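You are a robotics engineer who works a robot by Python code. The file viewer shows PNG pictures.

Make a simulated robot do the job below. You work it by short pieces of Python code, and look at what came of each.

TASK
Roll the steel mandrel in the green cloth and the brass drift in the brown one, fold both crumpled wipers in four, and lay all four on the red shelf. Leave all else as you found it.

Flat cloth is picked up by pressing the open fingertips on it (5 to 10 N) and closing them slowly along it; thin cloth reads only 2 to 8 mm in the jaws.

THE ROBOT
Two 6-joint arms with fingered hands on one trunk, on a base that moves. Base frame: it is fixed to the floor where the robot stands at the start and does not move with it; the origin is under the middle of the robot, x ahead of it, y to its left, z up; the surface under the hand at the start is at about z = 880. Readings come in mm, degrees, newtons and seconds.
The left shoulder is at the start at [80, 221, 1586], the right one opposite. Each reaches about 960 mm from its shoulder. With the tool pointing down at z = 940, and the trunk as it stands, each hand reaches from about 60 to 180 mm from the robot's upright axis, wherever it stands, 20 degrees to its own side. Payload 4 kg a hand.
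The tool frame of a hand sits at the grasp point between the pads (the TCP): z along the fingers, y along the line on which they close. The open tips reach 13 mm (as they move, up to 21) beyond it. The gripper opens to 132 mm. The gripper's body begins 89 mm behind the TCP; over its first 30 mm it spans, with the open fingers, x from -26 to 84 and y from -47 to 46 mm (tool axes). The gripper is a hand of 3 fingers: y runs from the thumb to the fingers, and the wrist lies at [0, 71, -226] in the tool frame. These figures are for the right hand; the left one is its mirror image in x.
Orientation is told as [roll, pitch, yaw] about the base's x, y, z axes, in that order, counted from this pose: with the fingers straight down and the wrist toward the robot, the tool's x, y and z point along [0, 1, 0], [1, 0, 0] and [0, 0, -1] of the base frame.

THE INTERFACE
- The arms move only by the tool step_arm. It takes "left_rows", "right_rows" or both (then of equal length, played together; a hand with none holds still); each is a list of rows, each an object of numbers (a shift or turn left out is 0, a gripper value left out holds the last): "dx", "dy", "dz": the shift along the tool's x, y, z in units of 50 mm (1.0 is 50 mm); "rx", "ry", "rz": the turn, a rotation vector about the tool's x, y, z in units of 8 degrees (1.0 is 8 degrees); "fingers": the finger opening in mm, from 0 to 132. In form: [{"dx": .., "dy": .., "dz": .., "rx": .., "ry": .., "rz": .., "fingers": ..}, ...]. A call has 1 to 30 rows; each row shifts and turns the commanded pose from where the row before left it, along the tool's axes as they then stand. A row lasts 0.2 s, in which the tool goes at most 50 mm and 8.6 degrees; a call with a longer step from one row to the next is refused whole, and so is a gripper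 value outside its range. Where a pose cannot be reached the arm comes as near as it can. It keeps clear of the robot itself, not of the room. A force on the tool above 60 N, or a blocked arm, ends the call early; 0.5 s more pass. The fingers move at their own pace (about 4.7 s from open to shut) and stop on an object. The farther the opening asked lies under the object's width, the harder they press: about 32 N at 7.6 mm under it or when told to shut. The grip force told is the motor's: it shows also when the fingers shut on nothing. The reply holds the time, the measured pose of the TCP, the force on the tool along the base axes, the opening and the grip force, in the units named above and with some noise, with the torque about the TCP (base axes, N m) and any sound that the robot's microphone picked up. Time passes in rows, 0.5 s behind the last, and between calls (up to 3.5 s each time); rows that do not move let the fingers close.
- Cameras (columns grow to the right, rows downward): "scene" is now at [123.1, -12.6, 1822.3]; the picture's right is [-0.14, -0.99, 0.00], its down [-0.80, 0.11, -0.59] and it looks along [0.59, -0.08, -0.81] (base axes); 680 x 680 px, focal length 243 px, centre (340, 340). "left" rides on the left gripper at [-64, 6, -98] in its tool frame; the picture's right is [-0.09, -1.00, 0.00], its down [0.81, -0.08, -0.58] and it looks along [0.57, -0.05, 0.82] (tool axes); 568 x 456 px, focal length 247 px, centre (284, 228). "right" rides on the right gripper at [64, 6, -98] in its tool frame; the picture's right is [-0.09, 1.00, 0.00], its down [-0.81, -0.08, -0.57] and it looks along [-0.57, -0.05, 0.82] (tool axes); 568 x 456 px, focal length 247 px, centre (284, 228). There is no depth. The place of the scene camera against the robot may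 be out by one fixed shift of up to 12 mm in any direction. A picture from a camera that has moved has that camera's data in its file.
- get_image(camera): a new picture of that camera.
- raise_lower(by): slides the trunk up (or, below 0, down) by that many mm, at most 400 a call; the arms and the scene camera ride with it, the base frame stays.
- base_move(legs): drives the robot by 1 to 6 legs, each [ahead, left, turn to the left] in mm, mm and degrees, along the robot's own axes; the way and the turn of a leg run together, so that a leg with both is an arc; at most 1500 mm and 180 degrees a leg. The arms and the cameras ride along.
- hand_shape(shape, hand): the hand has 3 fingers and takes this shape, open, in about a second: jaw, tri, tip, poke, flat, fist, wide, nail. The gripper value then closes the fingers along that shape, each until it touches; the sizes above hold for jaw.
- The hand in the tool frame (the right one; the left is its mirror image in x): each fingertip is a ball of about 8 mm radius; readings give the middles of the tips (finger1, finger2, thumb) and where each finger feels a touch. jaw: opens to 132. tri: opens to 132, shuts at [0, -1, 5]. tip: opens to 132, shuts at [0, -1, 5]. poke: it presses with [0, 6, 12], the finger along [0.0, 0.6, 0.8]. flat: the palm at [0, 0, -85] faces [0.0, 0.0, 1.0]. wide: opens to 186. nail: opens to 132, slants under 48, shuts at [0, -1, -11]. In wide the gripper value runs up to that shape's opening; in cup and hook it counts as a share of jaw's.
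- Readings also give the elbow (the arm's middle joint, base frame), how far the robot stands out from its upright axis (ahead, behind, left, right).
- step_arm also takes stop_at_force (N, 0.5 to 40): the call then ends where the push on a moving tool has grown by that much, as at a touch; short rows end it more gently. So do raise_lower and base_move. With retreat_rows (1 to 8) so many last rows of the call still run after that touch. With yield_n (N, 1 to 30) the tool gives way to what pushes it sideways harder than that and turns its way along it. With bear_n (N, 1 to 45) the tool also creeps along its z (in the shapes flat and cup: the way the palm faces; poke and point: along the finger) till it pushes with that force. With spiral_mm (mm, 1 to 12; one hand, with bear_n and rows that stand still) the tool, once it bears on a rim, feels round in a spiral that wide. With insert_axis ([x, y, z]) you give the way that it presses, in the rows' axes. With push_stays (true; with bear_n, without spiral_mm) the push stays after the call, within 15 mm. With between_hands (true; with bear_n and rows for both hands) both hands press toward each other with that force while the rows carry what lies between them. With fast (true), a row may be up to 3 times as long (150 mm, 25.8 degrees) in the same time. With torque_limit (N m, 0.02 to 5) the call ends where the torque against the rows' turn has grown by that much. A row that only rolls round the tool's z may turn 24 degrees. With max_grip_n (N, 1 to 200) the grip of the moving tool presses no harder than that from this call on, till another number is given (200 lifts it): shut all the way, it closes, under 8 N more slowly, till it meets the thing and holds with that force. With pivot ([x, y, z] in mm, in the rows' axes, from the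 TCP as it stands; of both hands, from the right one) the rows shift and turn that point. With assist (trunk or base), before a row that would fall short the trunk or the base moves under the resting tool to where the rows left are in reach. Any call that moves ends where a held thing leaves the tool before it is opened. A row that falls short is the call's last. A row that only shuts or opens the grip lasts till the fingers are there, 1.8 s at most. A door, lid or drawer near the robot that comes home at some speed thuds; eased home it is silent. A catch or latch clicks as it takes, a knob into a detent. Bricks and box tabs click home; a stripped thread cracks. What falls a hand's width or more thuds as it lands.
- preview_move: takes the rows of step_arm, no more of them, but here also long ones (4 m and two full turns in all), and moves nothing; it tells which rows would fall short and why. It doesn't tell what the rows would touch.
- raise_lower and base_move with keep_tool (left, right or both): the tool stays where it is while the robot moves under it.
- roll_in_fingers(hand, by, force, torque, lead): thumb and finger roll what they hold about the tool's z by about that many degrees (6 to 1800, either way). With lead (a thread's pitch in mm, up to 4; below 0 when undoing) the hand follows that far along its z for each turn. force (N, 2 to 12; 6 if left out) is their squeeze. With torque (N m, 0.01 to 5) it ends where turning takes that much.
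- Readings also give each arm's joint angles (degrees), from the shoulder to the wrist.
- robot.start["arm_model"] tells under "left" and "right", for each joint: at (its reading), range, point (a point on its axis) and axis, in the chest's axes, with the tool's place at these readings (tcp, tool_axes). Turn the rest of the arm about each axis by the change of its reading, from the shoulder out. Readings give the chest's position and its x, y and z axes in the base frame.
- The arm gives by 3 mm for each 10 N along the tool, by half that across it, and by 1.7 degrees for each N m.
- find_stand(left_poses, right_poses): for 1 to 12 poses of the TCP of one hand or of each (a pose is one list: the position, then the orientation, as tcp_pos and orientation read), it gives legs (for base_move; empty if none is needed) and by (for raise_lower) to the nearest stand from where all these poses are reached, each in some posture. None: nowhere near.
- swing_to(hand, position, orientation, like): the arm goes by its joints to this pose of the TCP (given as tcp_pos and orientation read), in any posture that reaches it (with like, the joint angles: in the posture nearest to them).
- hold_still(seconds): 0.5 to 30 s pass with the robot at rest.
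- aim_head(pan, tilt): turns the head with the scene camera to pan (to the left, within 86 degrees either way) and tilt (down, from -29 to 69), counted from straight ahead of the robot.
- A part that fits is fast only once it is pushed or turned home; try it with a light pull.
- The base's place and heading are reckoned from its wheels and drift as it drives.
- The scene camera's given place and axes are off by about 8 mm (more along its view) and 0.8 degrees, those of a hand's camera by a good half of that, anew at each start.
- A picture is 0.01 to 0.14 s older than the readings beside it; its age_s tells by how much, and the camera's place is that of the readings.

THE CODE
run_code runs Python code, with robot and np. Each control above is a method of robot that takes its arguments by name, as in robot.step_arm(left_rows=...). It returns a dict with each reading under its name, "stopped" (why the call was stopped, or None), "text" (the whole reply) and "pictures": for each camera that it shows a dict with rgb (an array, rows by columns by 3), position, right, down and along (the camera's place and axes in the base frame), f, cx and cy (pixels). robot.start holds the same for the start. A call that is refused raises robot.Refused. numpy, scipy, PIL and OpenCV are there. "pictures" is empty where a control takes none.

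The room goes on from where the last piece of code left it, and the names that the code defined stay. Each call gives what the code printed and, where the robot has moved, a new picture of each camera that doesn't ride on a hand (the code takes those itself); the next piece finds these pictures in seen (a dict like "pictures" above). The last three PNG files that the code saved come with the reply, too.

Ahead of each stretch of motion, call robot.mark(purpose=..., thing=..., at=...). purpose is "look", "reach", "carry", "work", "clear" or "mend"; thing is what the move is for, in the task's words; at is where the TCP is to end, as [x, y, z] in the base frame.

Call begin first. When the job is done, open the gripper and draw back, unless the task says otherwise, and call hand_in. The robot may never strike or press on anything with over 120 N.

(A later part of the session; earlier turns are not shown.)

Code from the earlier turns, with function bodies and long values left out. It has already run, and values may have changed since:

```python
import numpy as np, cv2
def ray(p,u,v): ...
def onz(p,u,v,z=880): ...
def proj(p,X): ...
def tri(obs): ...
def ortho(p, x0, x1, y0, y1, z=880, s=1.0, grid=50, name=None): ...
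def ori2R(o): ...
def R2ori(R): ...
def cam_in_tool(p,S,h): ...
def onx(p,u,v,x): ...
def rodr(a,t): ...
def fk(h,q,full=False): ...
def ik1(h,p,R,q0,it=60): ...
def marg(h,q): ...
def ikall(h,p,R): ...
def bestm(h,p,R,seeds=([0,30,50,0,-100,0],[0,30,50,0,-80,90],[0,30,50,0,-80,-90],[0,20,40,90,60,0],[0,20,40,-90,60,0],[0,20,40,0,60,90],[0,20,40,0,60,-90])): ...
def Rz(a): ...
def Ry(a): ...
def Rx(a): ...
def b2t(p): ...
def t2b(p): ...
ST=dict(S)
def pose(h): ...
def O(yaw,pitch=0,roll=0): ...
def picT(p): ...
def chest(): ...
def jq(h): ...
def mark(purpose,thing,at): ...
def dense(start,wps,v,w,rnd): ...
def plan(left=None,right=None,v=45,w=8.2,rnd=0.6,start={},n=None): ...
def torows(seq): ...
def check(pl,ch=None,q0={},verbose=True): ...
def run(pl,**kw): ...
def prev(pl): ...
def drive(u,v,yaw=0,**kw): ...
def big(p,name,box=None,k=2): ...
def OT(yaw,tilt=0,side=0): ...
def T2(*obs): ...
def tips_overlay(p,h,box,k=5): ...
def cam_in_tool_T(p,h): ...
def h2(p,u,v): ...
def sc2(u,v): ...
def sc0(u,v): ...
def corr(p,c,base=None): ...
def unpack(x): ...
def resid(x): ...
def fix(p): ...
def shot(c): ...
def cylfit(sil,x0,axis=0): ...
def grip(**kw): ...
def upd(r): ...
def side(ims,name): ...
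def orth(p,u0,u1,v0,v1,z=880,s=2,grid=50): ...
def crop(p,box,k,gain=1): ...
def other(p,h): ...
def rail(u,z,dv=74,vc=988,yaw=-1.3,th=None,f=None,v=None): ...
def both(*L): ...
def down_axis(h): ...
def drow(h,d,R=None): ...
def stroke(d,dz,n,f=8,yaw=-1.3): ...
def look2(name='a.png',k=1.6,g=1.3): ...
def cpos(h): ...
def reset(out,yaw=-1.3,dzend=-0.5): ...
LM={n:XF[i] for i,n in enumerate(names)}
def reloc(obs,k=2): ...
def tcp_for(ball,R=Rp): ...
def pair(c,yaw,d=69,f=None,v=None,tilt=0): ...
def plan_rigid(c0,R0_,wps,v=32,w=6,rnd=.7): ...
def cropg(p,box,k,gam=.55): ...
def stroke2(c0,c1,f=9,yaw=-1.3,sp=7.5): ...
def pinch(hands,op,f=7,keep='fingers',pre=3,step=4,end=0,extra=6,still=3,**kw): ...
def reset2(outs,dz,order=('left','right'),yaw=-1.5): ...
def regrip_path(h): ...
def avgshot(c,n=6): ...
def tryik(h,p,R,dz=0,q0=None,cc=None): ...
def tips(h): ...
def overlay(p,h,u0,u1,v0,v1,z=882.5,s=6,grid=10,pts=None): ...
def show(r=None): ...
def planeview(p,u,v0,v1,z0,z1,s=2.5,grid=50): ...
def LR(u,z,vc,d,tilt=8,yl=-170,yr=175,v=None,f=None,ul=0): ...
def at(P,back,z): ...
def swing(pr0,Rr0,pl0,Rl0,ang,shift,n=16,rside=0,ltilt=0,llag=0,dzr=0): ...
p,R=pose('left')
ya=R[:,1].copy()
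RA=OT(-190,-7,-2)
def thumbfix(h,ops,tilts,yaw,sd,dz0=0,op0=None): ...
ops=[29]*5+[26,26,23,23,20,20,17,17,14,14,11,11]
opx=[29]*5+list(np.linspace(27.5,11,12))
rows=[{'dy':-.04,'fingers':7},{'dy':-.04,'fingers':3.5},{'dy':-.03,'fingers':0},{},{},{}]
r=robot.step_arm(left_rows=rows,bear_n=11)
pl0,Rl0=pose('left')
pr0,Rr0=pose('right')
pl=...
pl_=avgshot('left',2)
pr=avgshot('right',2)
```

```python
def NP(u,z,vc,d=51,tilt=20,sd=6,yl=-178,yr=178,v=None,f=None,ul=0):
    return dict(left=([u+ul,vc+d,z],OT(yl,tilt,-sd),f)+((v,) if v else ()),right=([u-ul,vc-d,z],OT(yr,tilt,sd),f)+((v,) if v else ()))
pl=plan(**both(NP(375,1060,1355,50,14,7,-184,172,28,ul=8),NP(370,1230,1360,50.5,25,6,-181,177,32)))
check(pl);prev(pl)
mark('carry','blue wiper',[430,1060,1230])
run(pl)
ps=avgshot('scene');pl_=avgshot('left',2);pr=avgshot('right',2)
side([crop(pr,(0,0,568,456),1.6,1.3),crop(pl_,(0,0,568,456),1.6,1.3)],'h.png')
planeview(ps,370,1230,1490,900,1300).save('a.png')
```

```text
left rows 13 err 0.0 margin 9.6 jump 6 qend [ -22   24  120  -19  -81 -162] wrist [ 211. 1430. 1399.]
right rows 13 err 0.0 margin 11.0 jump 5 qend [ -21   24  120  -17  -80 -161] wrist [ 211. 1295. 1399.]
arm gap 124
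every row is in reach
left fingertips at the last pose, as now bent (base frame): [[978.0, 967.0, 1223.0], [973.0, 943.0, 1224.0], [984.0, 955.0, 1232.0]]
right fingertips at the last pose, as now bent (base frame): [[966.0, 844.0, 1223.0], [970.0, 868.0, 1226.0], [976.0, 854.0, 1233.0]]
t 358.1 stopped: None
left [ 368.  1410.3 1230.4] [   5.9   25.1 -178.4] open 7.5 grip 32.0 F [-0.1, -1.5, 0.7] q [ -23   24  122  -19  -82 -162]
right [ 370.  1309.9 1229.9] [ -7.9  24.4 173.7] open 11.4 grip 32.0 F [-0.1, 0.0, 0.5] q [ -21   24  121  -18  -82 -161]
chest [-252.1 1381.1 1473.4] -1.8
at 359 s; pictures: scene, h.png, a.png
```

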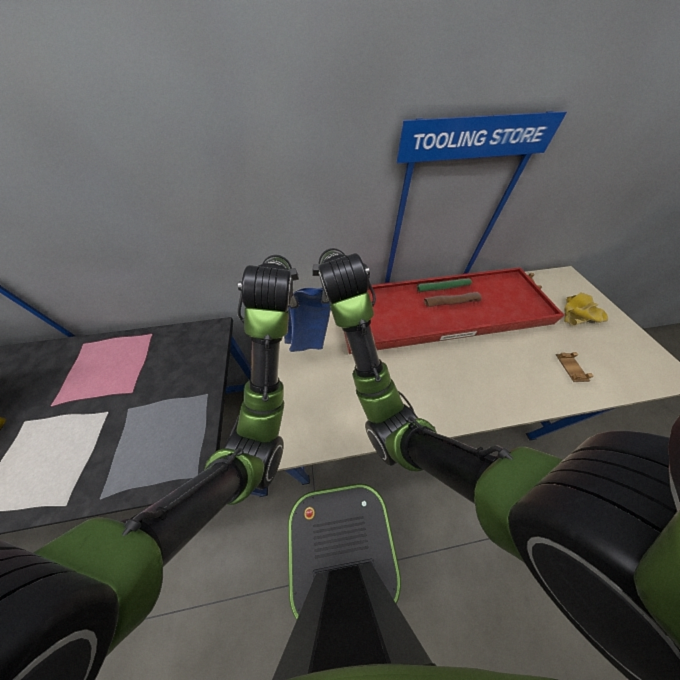

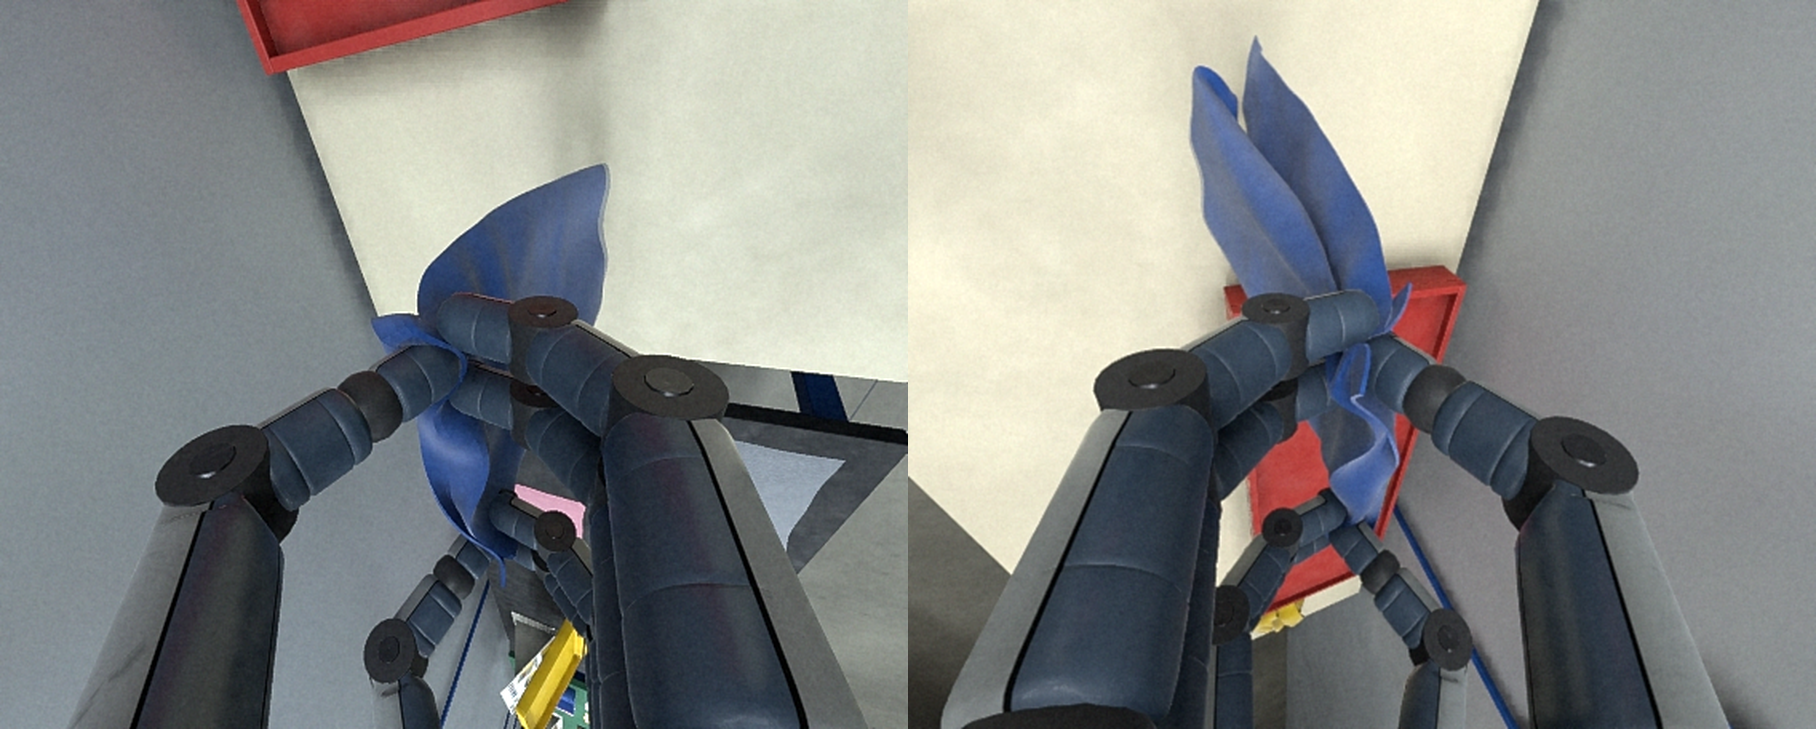

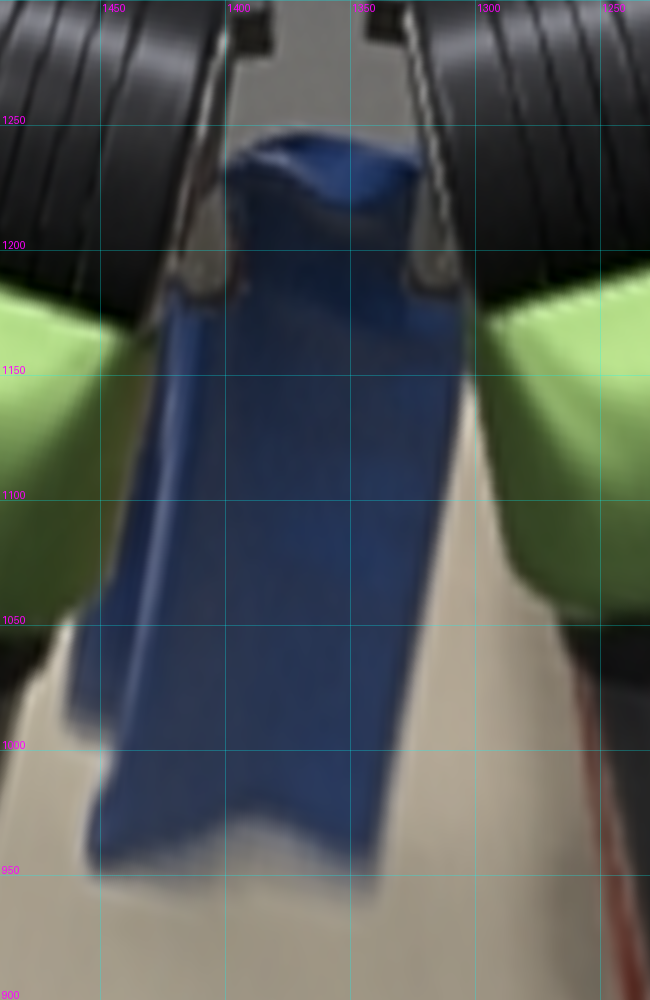

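```python
mark('carry','blue wiper',[405,1120,1230])
drive(-222,1120)
ps=avgshot('scene');big(ps,'s.png',box=(180,180,600,440),k=3.4)
for n in('slb','Xslt','Xsflt','Xsft','Xsct','scb','tbl'): print(n,np.round(LM[n],1),np.round((proj(ps,LM[n])-[180,180])*3.4))
pl_=avgshot('left',2);pr=avgshot('right',2)
side([crop(pr,(0,0,568,456),1.6,1.3),crop(pl_,(0,0,568,456),1.6,1.3)],'h.png')
```

```text
t 361.5 stopped: None
left [ 398.6 1151.7 1229.9] [   5.8   25.  -177. ] open 7.5 grip 32.5 F [-0.4, -1.3, 1.1] q [ -23   24  122  -19  -82 -162]
right [ 402.5 1051.5 1229.6] [ -8.   24.4 175.1] open 11.4 grip 32.2 F [0.4, -0.2, 0.8] q [ -21   24  121  -18  -82 -161]
chest [-220.7 1106.8 1473.4] -0.4
base [-226.3 1109.2    0. ]
slb [ 370.4 1246.   879.1] [346. 649.]
Xslt [ 373.6 1247.5  936.1] [334. 621.]
Xsflt [ 677.1 1244.5  938.8] [335. 413.]
Xsft [673.6 348.9 938.3] [1003.  343.]
Xsct [367.  348.5 939.3] [1130.  522.]
scb [367.  347.6 879.5] [1102.  552.]
tbl [ 708.9 1594.3  879.2] [ 74. 457.]
at 363 s; pictures: scene, s.png, h.png
```

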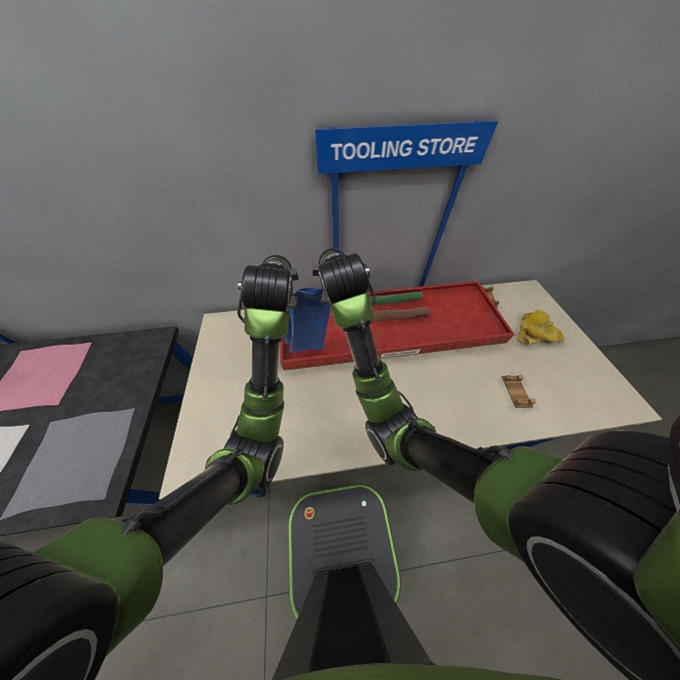

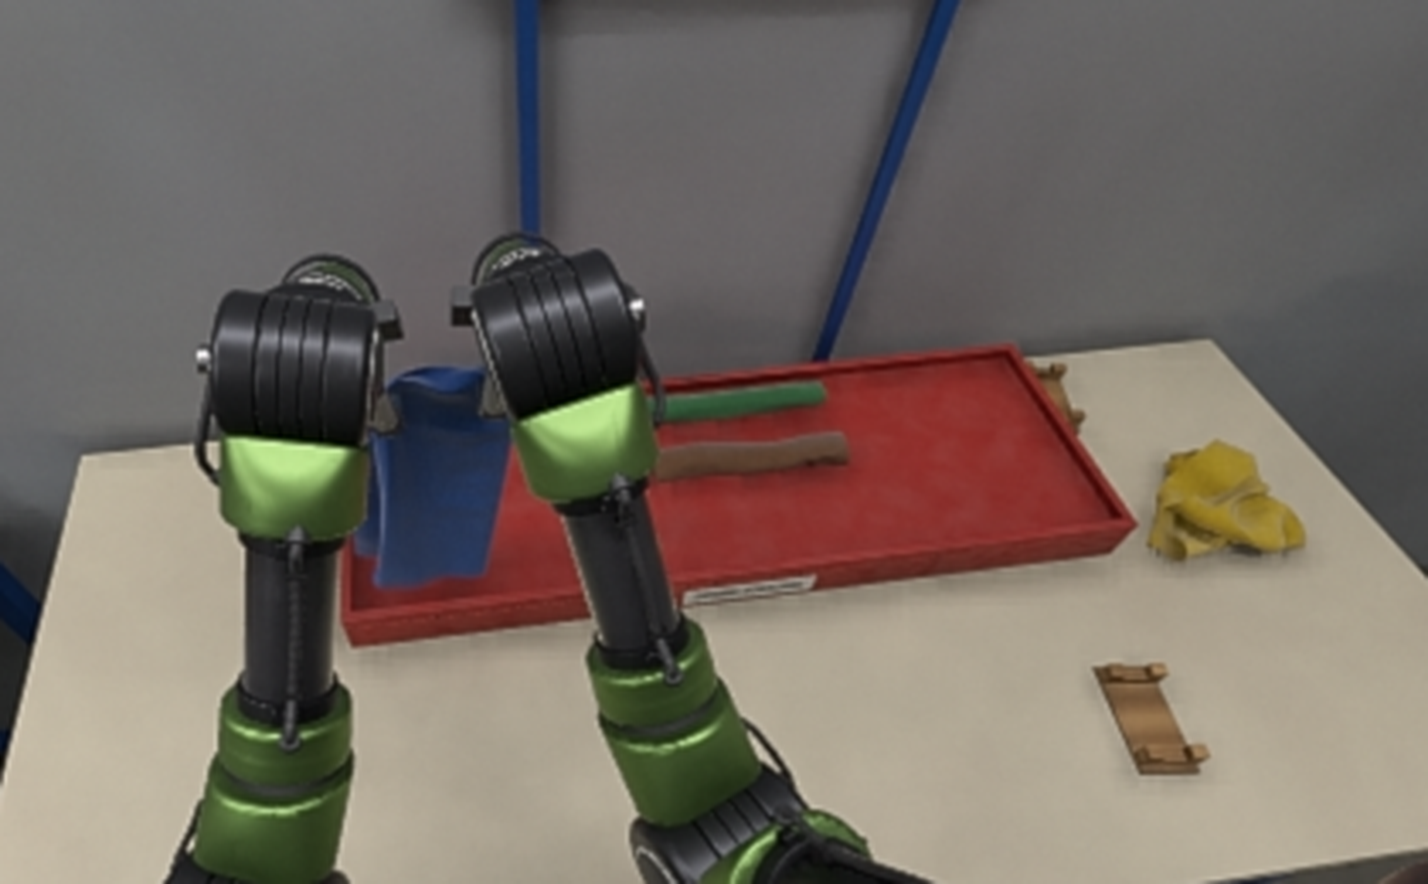

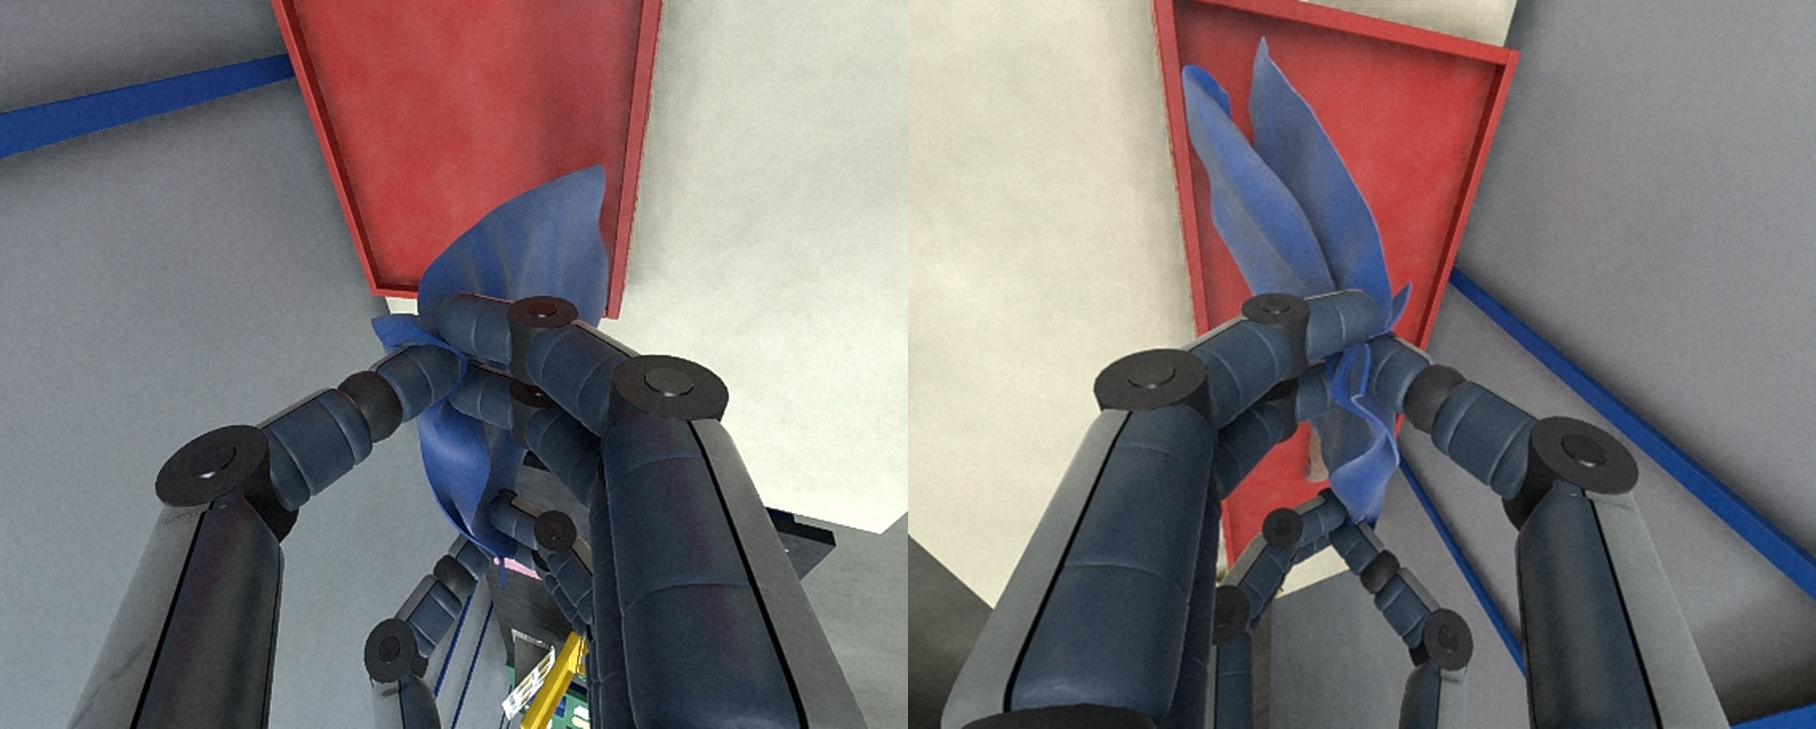

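```python
def S(a,b): return ((180+a/3.4)*2,(180+b/3.4)*2)
reloc([(ps,*S(352,645),'slb'),(ps,*S(1015,345),'Xsft'),(ps,*S(1136,522),'Xsct'),(ps,*S(1112,552),'scb'),(ps,*S(81,456),'tbl')])
ps=avgshot('scene',3);pl_=avgshot('left',2);pr=avgshot('right',2)
def s1(a,b): return (180+a/3.4,180+b/3.4)
print('lower',tri([(ps,*s1(356,553)),(pl_,355/1.6,37/1.6)]))
print('top',tri([(ps,*s1(378,587)),(pl_,282/1.6,66/1.6)]))
print('crease',tri([(ps,*s1(487,573)),(pr,603/1.6,165/1.6)]))
show()
print('post',tri([(ps,*s1(529,230)),(pr,290/1.6,66/1.6)]), onz(pr,290/1.6,66/1.6,938), 'shelf corners',onz(pl_,(1518-908)/1.6,50/1.6,938.5),onz(pr,620/1.6,318/1.6,938.5))
```

```text
shift [-1.1  5.   0.3] res [ 0.4  0.5 -1.2 -0.2  0.6  0.2 -0.7  0.2  0.4 -0.5]
lower (array([ 427.5, 1223.8,  975.8]), [array([-0.,  0.]), array([0., 0.])])
top (array([ 381.4, 1202.5,  975.4]), [array([-0.1,  0.1]), array([0.3, 0.6])])
crease (array([ 395.5, 1090.8,  957.9]), [array([-0.5, -0.2]), array([ 1. , -1.6])])
left [ 397.2 1160.  1229.9] [   5.8   25.  -176.7] open 7.5 grip 32.5 F [-0.4, -1.3, 1.1] q [ -23   24  122  -19  -82 -162]
right [ 401.7 1059.8 1229.6] [ -8.   24.4 175.4] open 11.4 grip 32.2 F [0.4, -0.2, 0.8] q [ -21   24  121  -18  -82 -161]
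chest [-221.9 1111.8 1473.4] -0.1
post (array([ 245.7, 1022.2, 1444.9]), [array([20.2,  7.9]), array([  2.6, -90.2])]) [685.2 997.5 938. ] shelf corners [ 673.8 1246.7  938.5] [ 370.9 1246.4  938.5]
at 363 s; pictures: none, as the robot has not moved
```

```python
def NP2(u,z,vc,off,d=50.5,tilt=20,sd=6,yl=-179,yr=178,v=None,f=None):
    o=np.array([off[0],0,off[1]])/2
    return dict(left=(np.array([u,vc+d,z])+o,OT(yl,tilt,-sd),f)+((v,) if v else ()),right=(np.array([u,vc-d,z])-o,OT(yr,tilt,sd),f)+((v,) if v else ()))
pl=plan(**both(NP2(335,1215,1095,(0,-17),tilt=24,v=18),NP2(345,1180,1095,(0,-17),tilt=24,v=16),NP2(455,1130,1095,(-7,-15),tilt=26,v=22),NP2(638,1003,1095,(-14,-9),tilt=33,v=22)),rnd=.8)
check(pl);prev(pl)
```

```text
left rows 27 err 0.0 margin 10.2 jump 10 qend [ -16   44   38  -58  -17 -112] wrist [ 449. 1160. 1144.]
right rows 27 err 0.0 margin 10.7 jump 9 qend [ -13   45   37  -51  -15 -119] wrist [ 463. 1031. 1153.]
arm gap 122
every row is in reach
left fingertips at the last pose, as now bent (base frame): [[1220.0, 672.0, 991.0], [1216.0, 649.0, 992.0], [1225.0, 661.0, 1002.0]]
right fingertips at the last pose, as now bent (base frame): [[1220.0, 549.0, 1000.0], [1223.0, 573.0, 1003.0], [1228.0, 559.0, 1011.0]]
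at 363 s; pictures: scene
```

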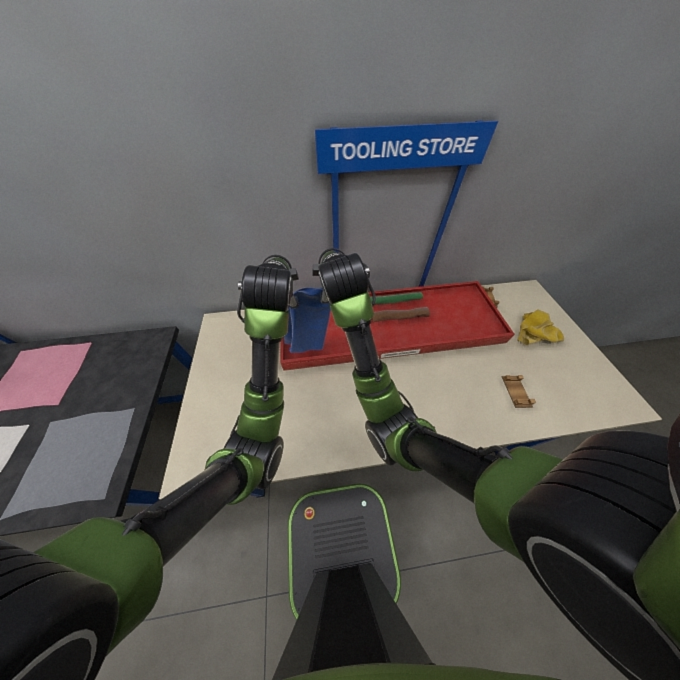

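```python
pl=plan(**both(NP2(335,1215,1095,(0,-17),tilt=24,v=18,sd=6.5),NP2(345,1180,1095,(0,-17),tilt=24,v=16,sd=6.5),NP2(455,1130,1095,(-7,-15),tilt=25,v=22,sd=7),NP2(636,1003,1095,(-14,-9),tilt=29,v=22,sd=7)),rnd=.8)
check(pl)
mark('work','blue wiper',[636,1095,1003])
run(pl)
ps=avgshot('scene');pl_=avgshot('left',2);pr=avgshot('right',2)
side([crop(pr,(0,0,568,456),1.6,1.3),crop(pl_,(0,0,568,456),1.6,1.3)],'h.png')
side([orth(ps,350,680,960,1260,928,2),orth(pl_,350,680,960,1260,928,2),orth(pr,350,680,960,1260,928,2)],'a.png')
```

```text
left rows 27 err 0.0 margin 10.2 jump 9 qend [ -16   46   37  -43  -19 -125] wrist [ 458. 1164. 1156.]
right rows 27 err 0.0 margin 11.0 jump 9 qend [ -12   47   36  -37  -17 -132] wrist [ 472. 1027. 1165.]
arm gap 122
t 370.2 stopped: None
left [ 629.1 1147.   999.5] [   8.8   28.6 -175. ] open 7.5 grip 31.9 F [-0.6, -2.5, 1.2] q [ -16   43   43  -37  -21 -132]
right [ 642.2 1046.5 1007.3] [ -8.9  28.4 174.2] open 11.4 grip 31.9 F [-0.3, -0.5, 0.4] q [ -13   44   42  -31  -20 -139]
chest [-220.4 1113.8 1473.4] -0.1
at 370 s; pictures: scene, h.png, a.png
```

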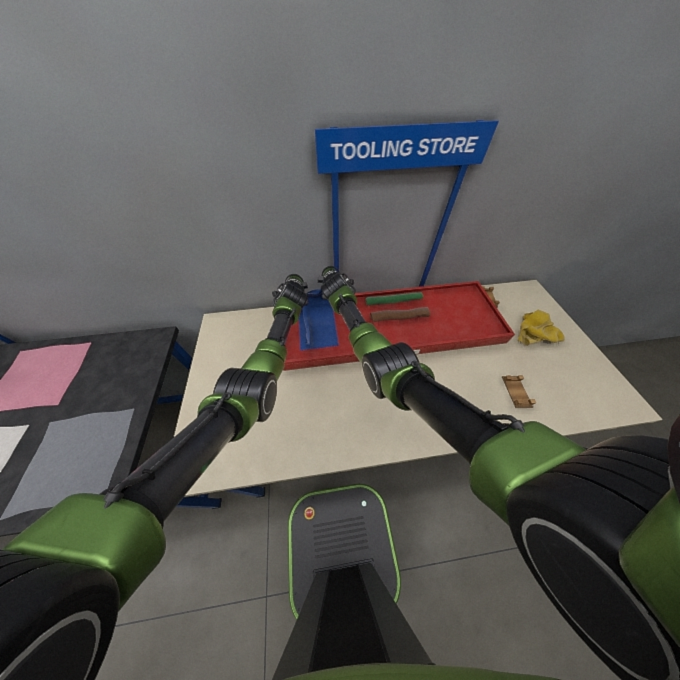

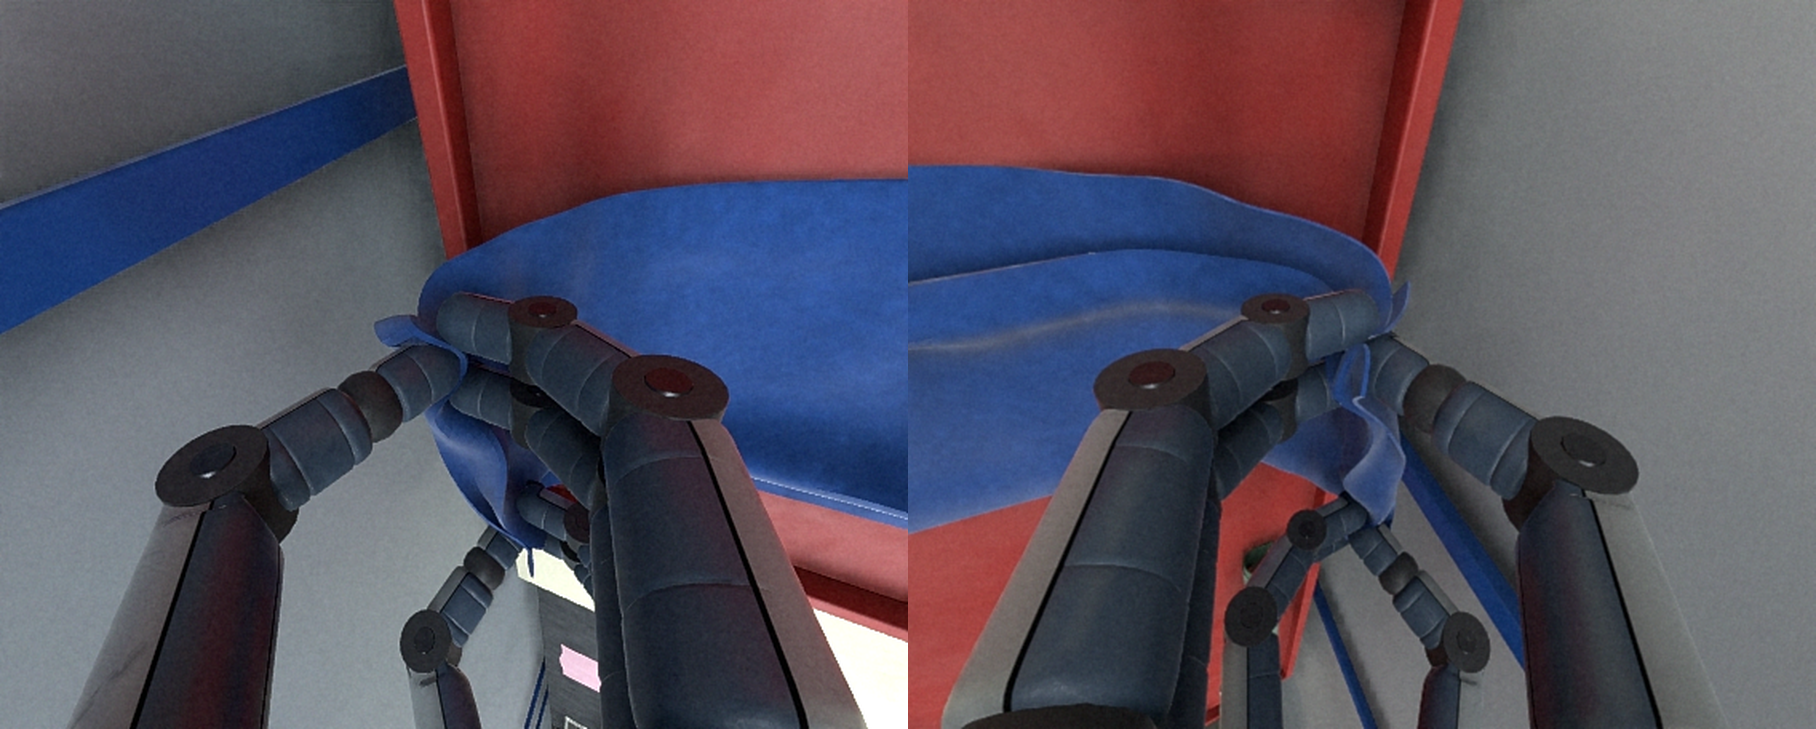

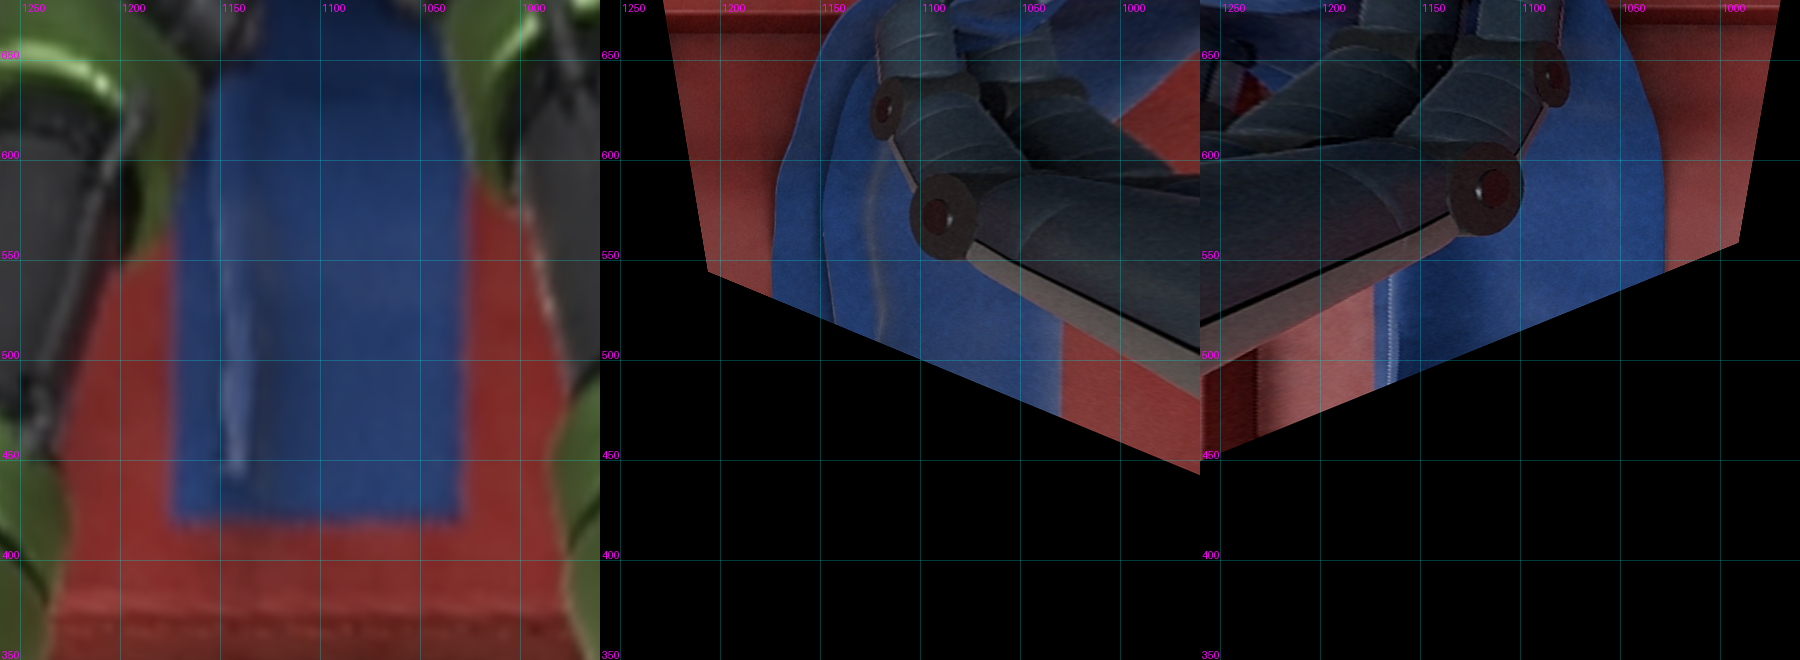

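```python
pl=plan(**both(NP2(605,1020,1097,(-8,-12),tilt=29,v=14,sd=7),NP2(560,1024,1098,(0,-12),tilt=30,v=15,sd=7),NP2(495,992,1099,(10,-7),tilt=33,v=15,sd=7),NP2(457,954,1099,(14,0),tilt=35,v=11,sd=7)),rnd=.7)
check(pl);prev(pl)
mark('work','blue wiper',[457,1099,950])
run(pl)
ps=avgshot('scene');pl_=avgshot('left',2);pr=avgshot('right',2)
side([crop(pr,(0,0,568,456),1.6,1.3),crop(pl_,(0,0,568,456),1.6,1.3)],'h.png')
side([orth(ps,380,620,990,1220,930,2.8),orth(pl_,380,620,990,1220,930,2.8),orth(pr,380,620,990,1220,930,2.8)],'a.png')
```

```text
left rows 20 err 0.0 margin 31.0 jump 6 qend [ -22   11   81  -48  -27 -122] wrist [ 277. 1166. 1092.]
right rows 20 err 0.0 margin 25.1 jump 7 qend [ -19    8   86  -43  -26 -126] wrist [ 263. 1033. 1093.]
arm gap 126
every row is in reach
left fingertips at the last pose, as now bent (base frame): [[1054.0, 690.0, 946.0], [1050.0, 666.0, 947.0], [1059.0, 678.0, 956.0]]
right fingertips at the last pose, as now bent (base frame): [[1027.0, 569.0, 946.0], [1030.0, 592.0, 949.0], [1035.0, 579.0, 957.0]]
t 375.2 stopped: None
left [ 464.1 1149.7  953.7] [   8.9   34.4 -174.1] open 7.5 grip 32.3 F [-0.4, -2.0, 2.0] q [ -22   11   83  -47  -28 -124]
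right [ 450.8 1049.   953.6] [ -9.9  34.1 172.7] open 11.4 grip 32.6 F [-0.2, 0.3, 0.0] q [ -19    8   87  -42  -27 -128]
chest [-222.7 1113.8 1473.4] -0.1
at 375 s; pictures: scene, h.png, a.png
```

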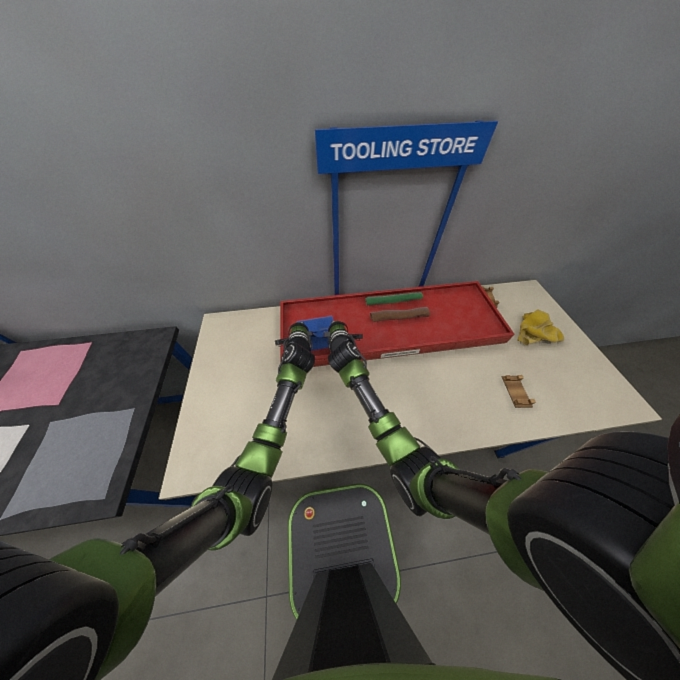

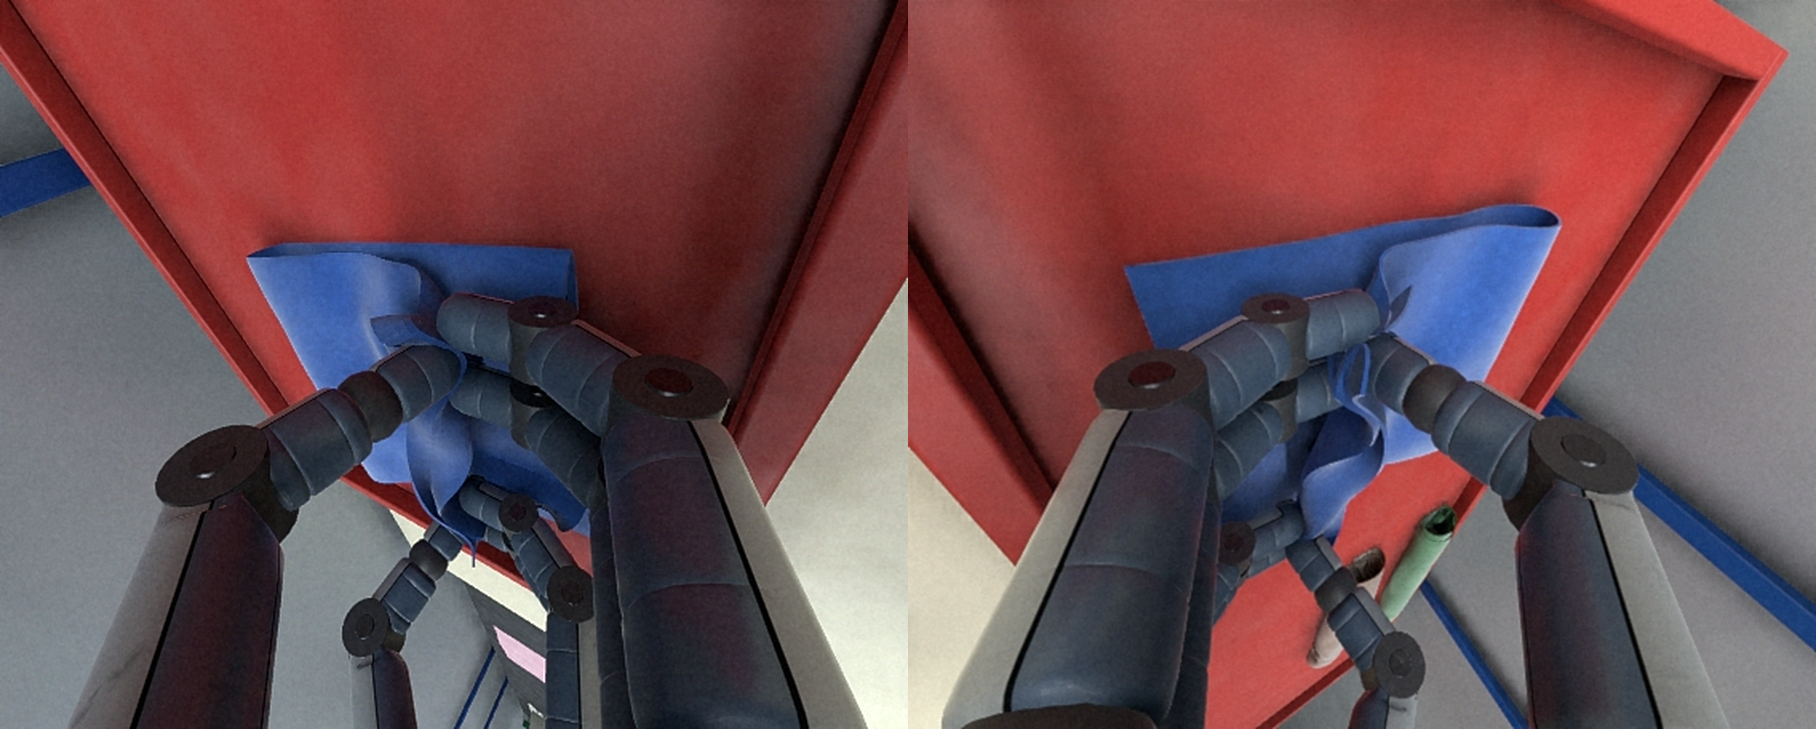

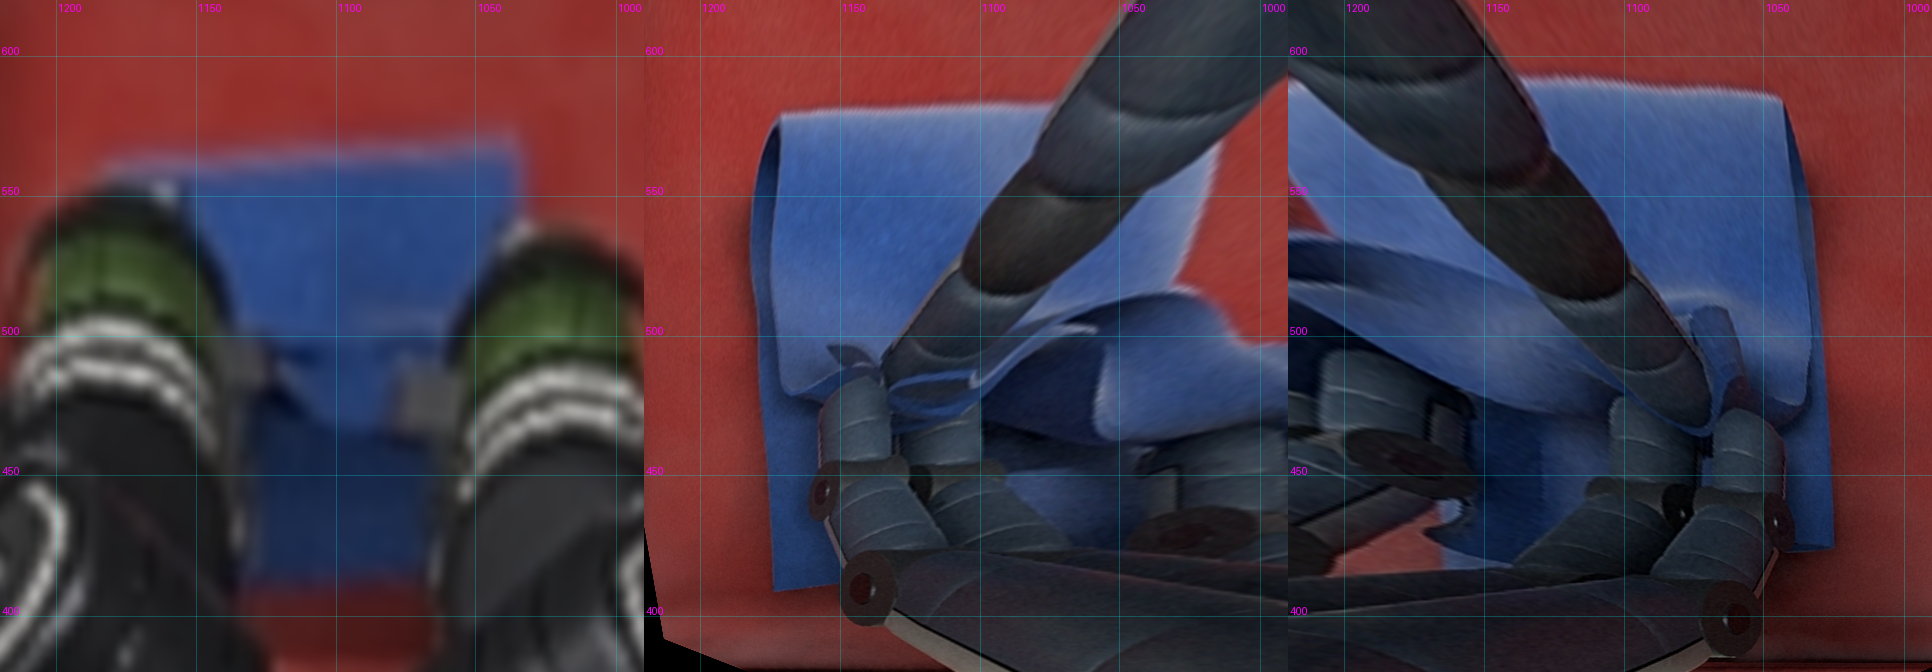

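```python
pl0,Rl0=pose('left');pr0,Rr0=pose('right')
pl=plan(left=[([449,1150,949],None,None,6)],right=[([447,1048,949],None,None,3)],rnd=.4);run(pl)
mark('clear','blue wiper',[455,1099,958])
rows={}
for h in('left','right'):
    n=6;rows[h+'_rows']=[{'dy':-13/n/50,'fingers':round(10+(36-10)*(i+1)/n,1)} for i in range(n)]+[{}]*2
r=robot.step_arm(**rows);show(r)
pl_=avgshot('left',2);pr=avgshot('right',2)
side([crop(pr,(130,100,430,400),3,1.3),crop(pl_,(140,100,440,400),3,1.3)],'h.png')
```

```text
t 376.7 stopped: None
left [ 449.3 1150.1  948.1] [   8.9   34.4 -174.1] open 7.5 grip 31.4 F [0.5, -1.5, 1.7] q [ -22    9   85  -48  -28 -122]
right [ 447.3 1048.1  949.3] [ -9.9  34.2 172.8] open 11.4 grip 32.1 F [0.2, -0.3, 0.4] q [ -19    7   87  -43  -27 -127]
chest [-222.7 1113.8 1473.4] -0.1
t 378.7 stopped: None
left [ 460.1 1150.9  955.8] [   8.9   34.4 -174.1] open 35.1 grip 0.1 F [-0.7, -1.5, 1.9] q [ -22   10   84  -46  -28 -124]
right [ 457.8 1046.9  956.6] [ -9.9  34.2 172.8] open 35.0 grip 0.2 F [0.4, -1.1, 0.6] q [ -19    9   87  -41  -27 -129]
chest [-222.7 1113.8 1473.4] -0.1
at 379 s; pictures: scene, h.png
```

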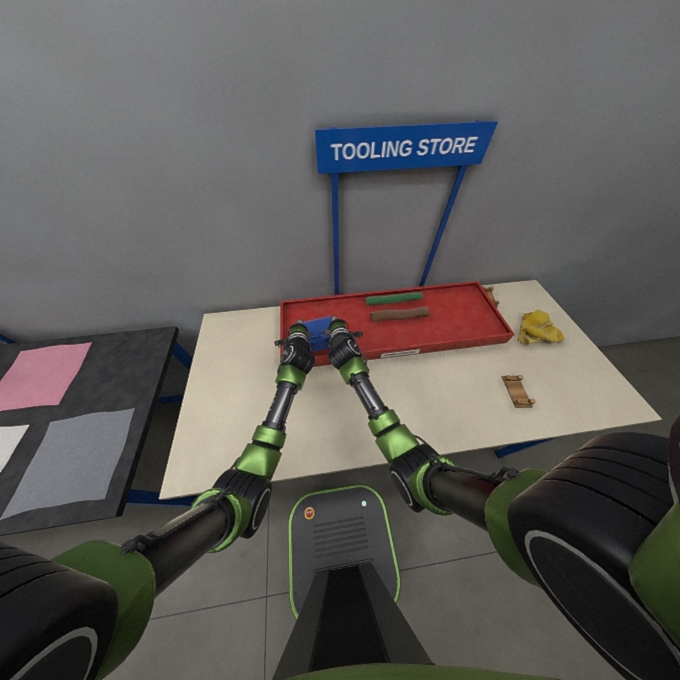

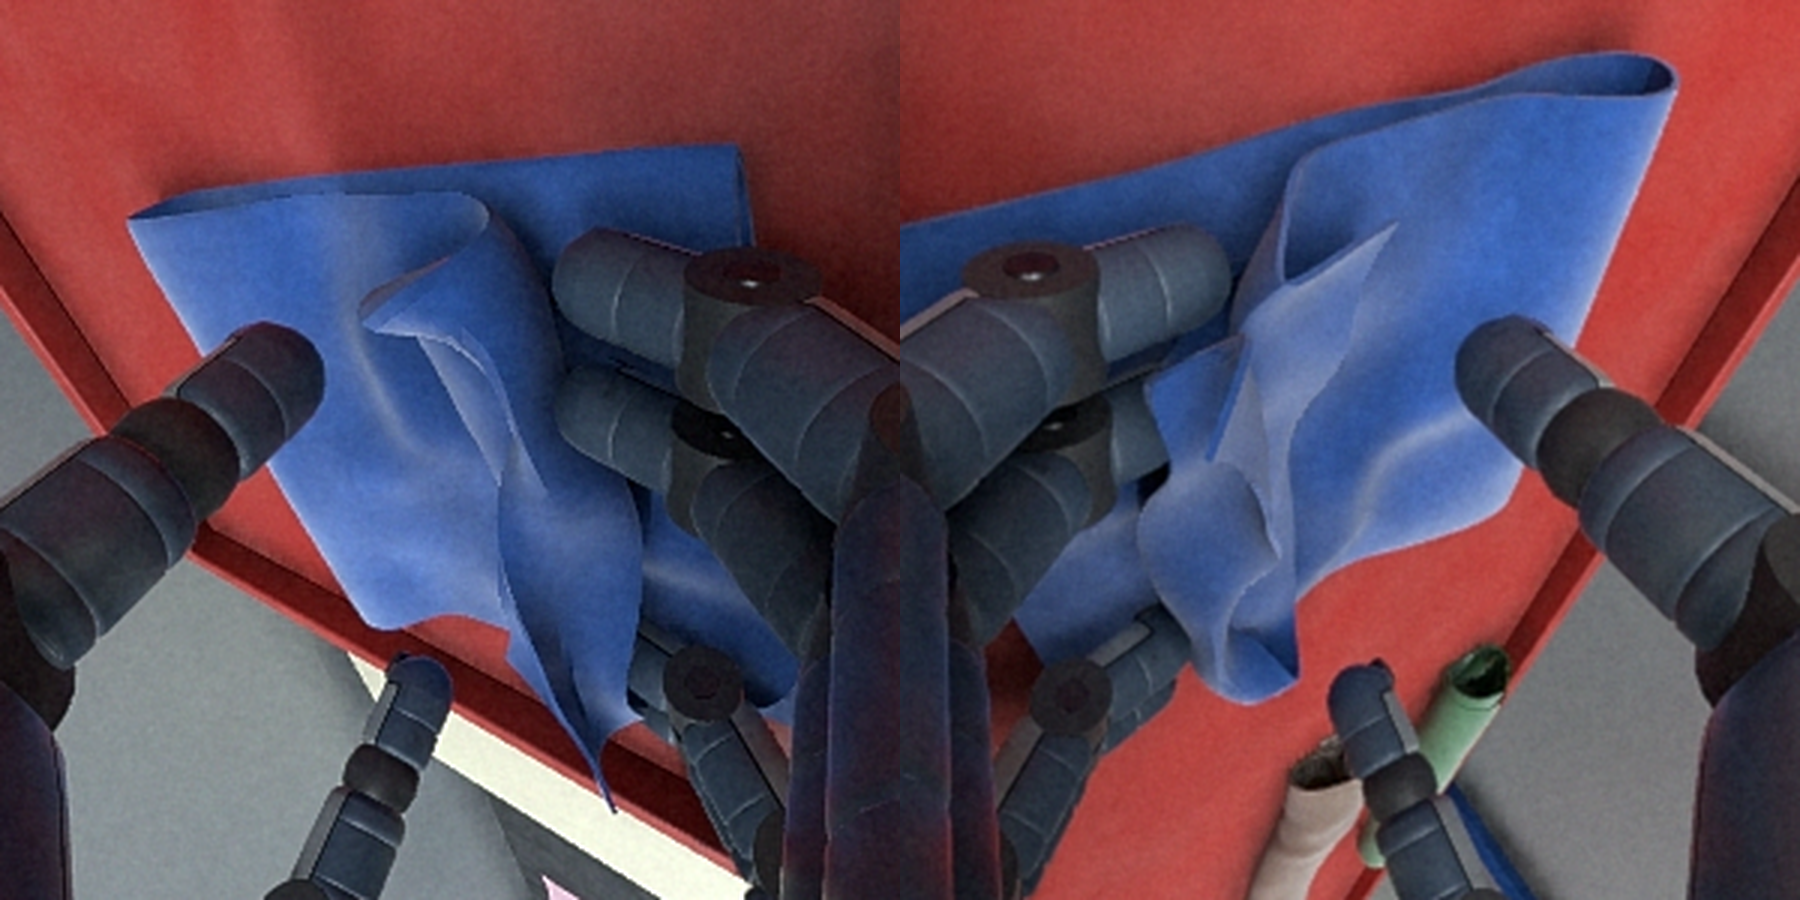

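```python
pl=plan(**both(NP2(470,964,1099,(0,0),d=52,tilt=22,v=10,sd=6,f=56),NP2(477,954.5,1099,(0,0),d=52,tilt=-2,v=10,sd=6,f=60),NP2(440,954,1099,(0,0),d=52,tilt=-3,v=10,sd=6,f=60),NP2(378,954,1099,(-6,0),d=52,tilt=-4,v=10,sd=6,f=60),NP2(365,985,1099,(-6,0),d=52,tilt=-2,v=14,sd=6,f=60)),rnd=.5)
check(pl);prev(pl)
mark('work','blue wiper',[378,1099,954])
run(pl)
ps=avgshot('scene');pl_=avgshot('left',2);pr=avgshot('right',2)
side([crop(pr,(0,0,568,456),1.6,1.3),crop(pl_,(0,0,568,456),1.6,1.3)],'h.png')
side([orth(ps,380,620,990,1220,932,2.8),orth(pl_,380,620,990,1220,932,2.8),orth(pr,380,620,990,1220,932,2.8)],'a.png')
```

```text
left rows 20 err 0.0 margin 12.9 jump 11 qend [ -20   16   94   -9  -73 -157] wrist [ 299. 1174. 1207.]
right rows 20 err 0.0 margin 10.7 jump 10 qend [ -16   16   94   -7  -73 -160] wrist [ 305. 1026. 1207.]
arm gap 128
every row is in reach
left fingertips at the last pose, as now bent (base frame): [[929.0, 702.0, 979.0], [927.0, 678.0, 982.0], [981.0, 686.0, 980.0]]
right fingertips at the last pose, as now bent (base frame): [[924.0, 577.0, 978.0], [927.0, 600.0, 982.0], [978.0, 582.0, 980.0]]
t 383.2 stopped: None
left [ 361.8 1151.7  984.5] [   6.1   -1.9 -179. ] open 59.4 grip 0.1 F [0.2, -0.4, 0.2] q [ -20   16   96   -9  -74 -157]
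right [ 367.2 1047.   984.6] [ -5.8  -2.  178. ] open 59.4 grip 0.1 F [0.2, 0.0, -0.1] q [ -17   15   97   -7  -74 -160]
chest [-222.2 1113.9 1473.4] -0.1
at 383 s; pictures: scene, h.png, a.png
```

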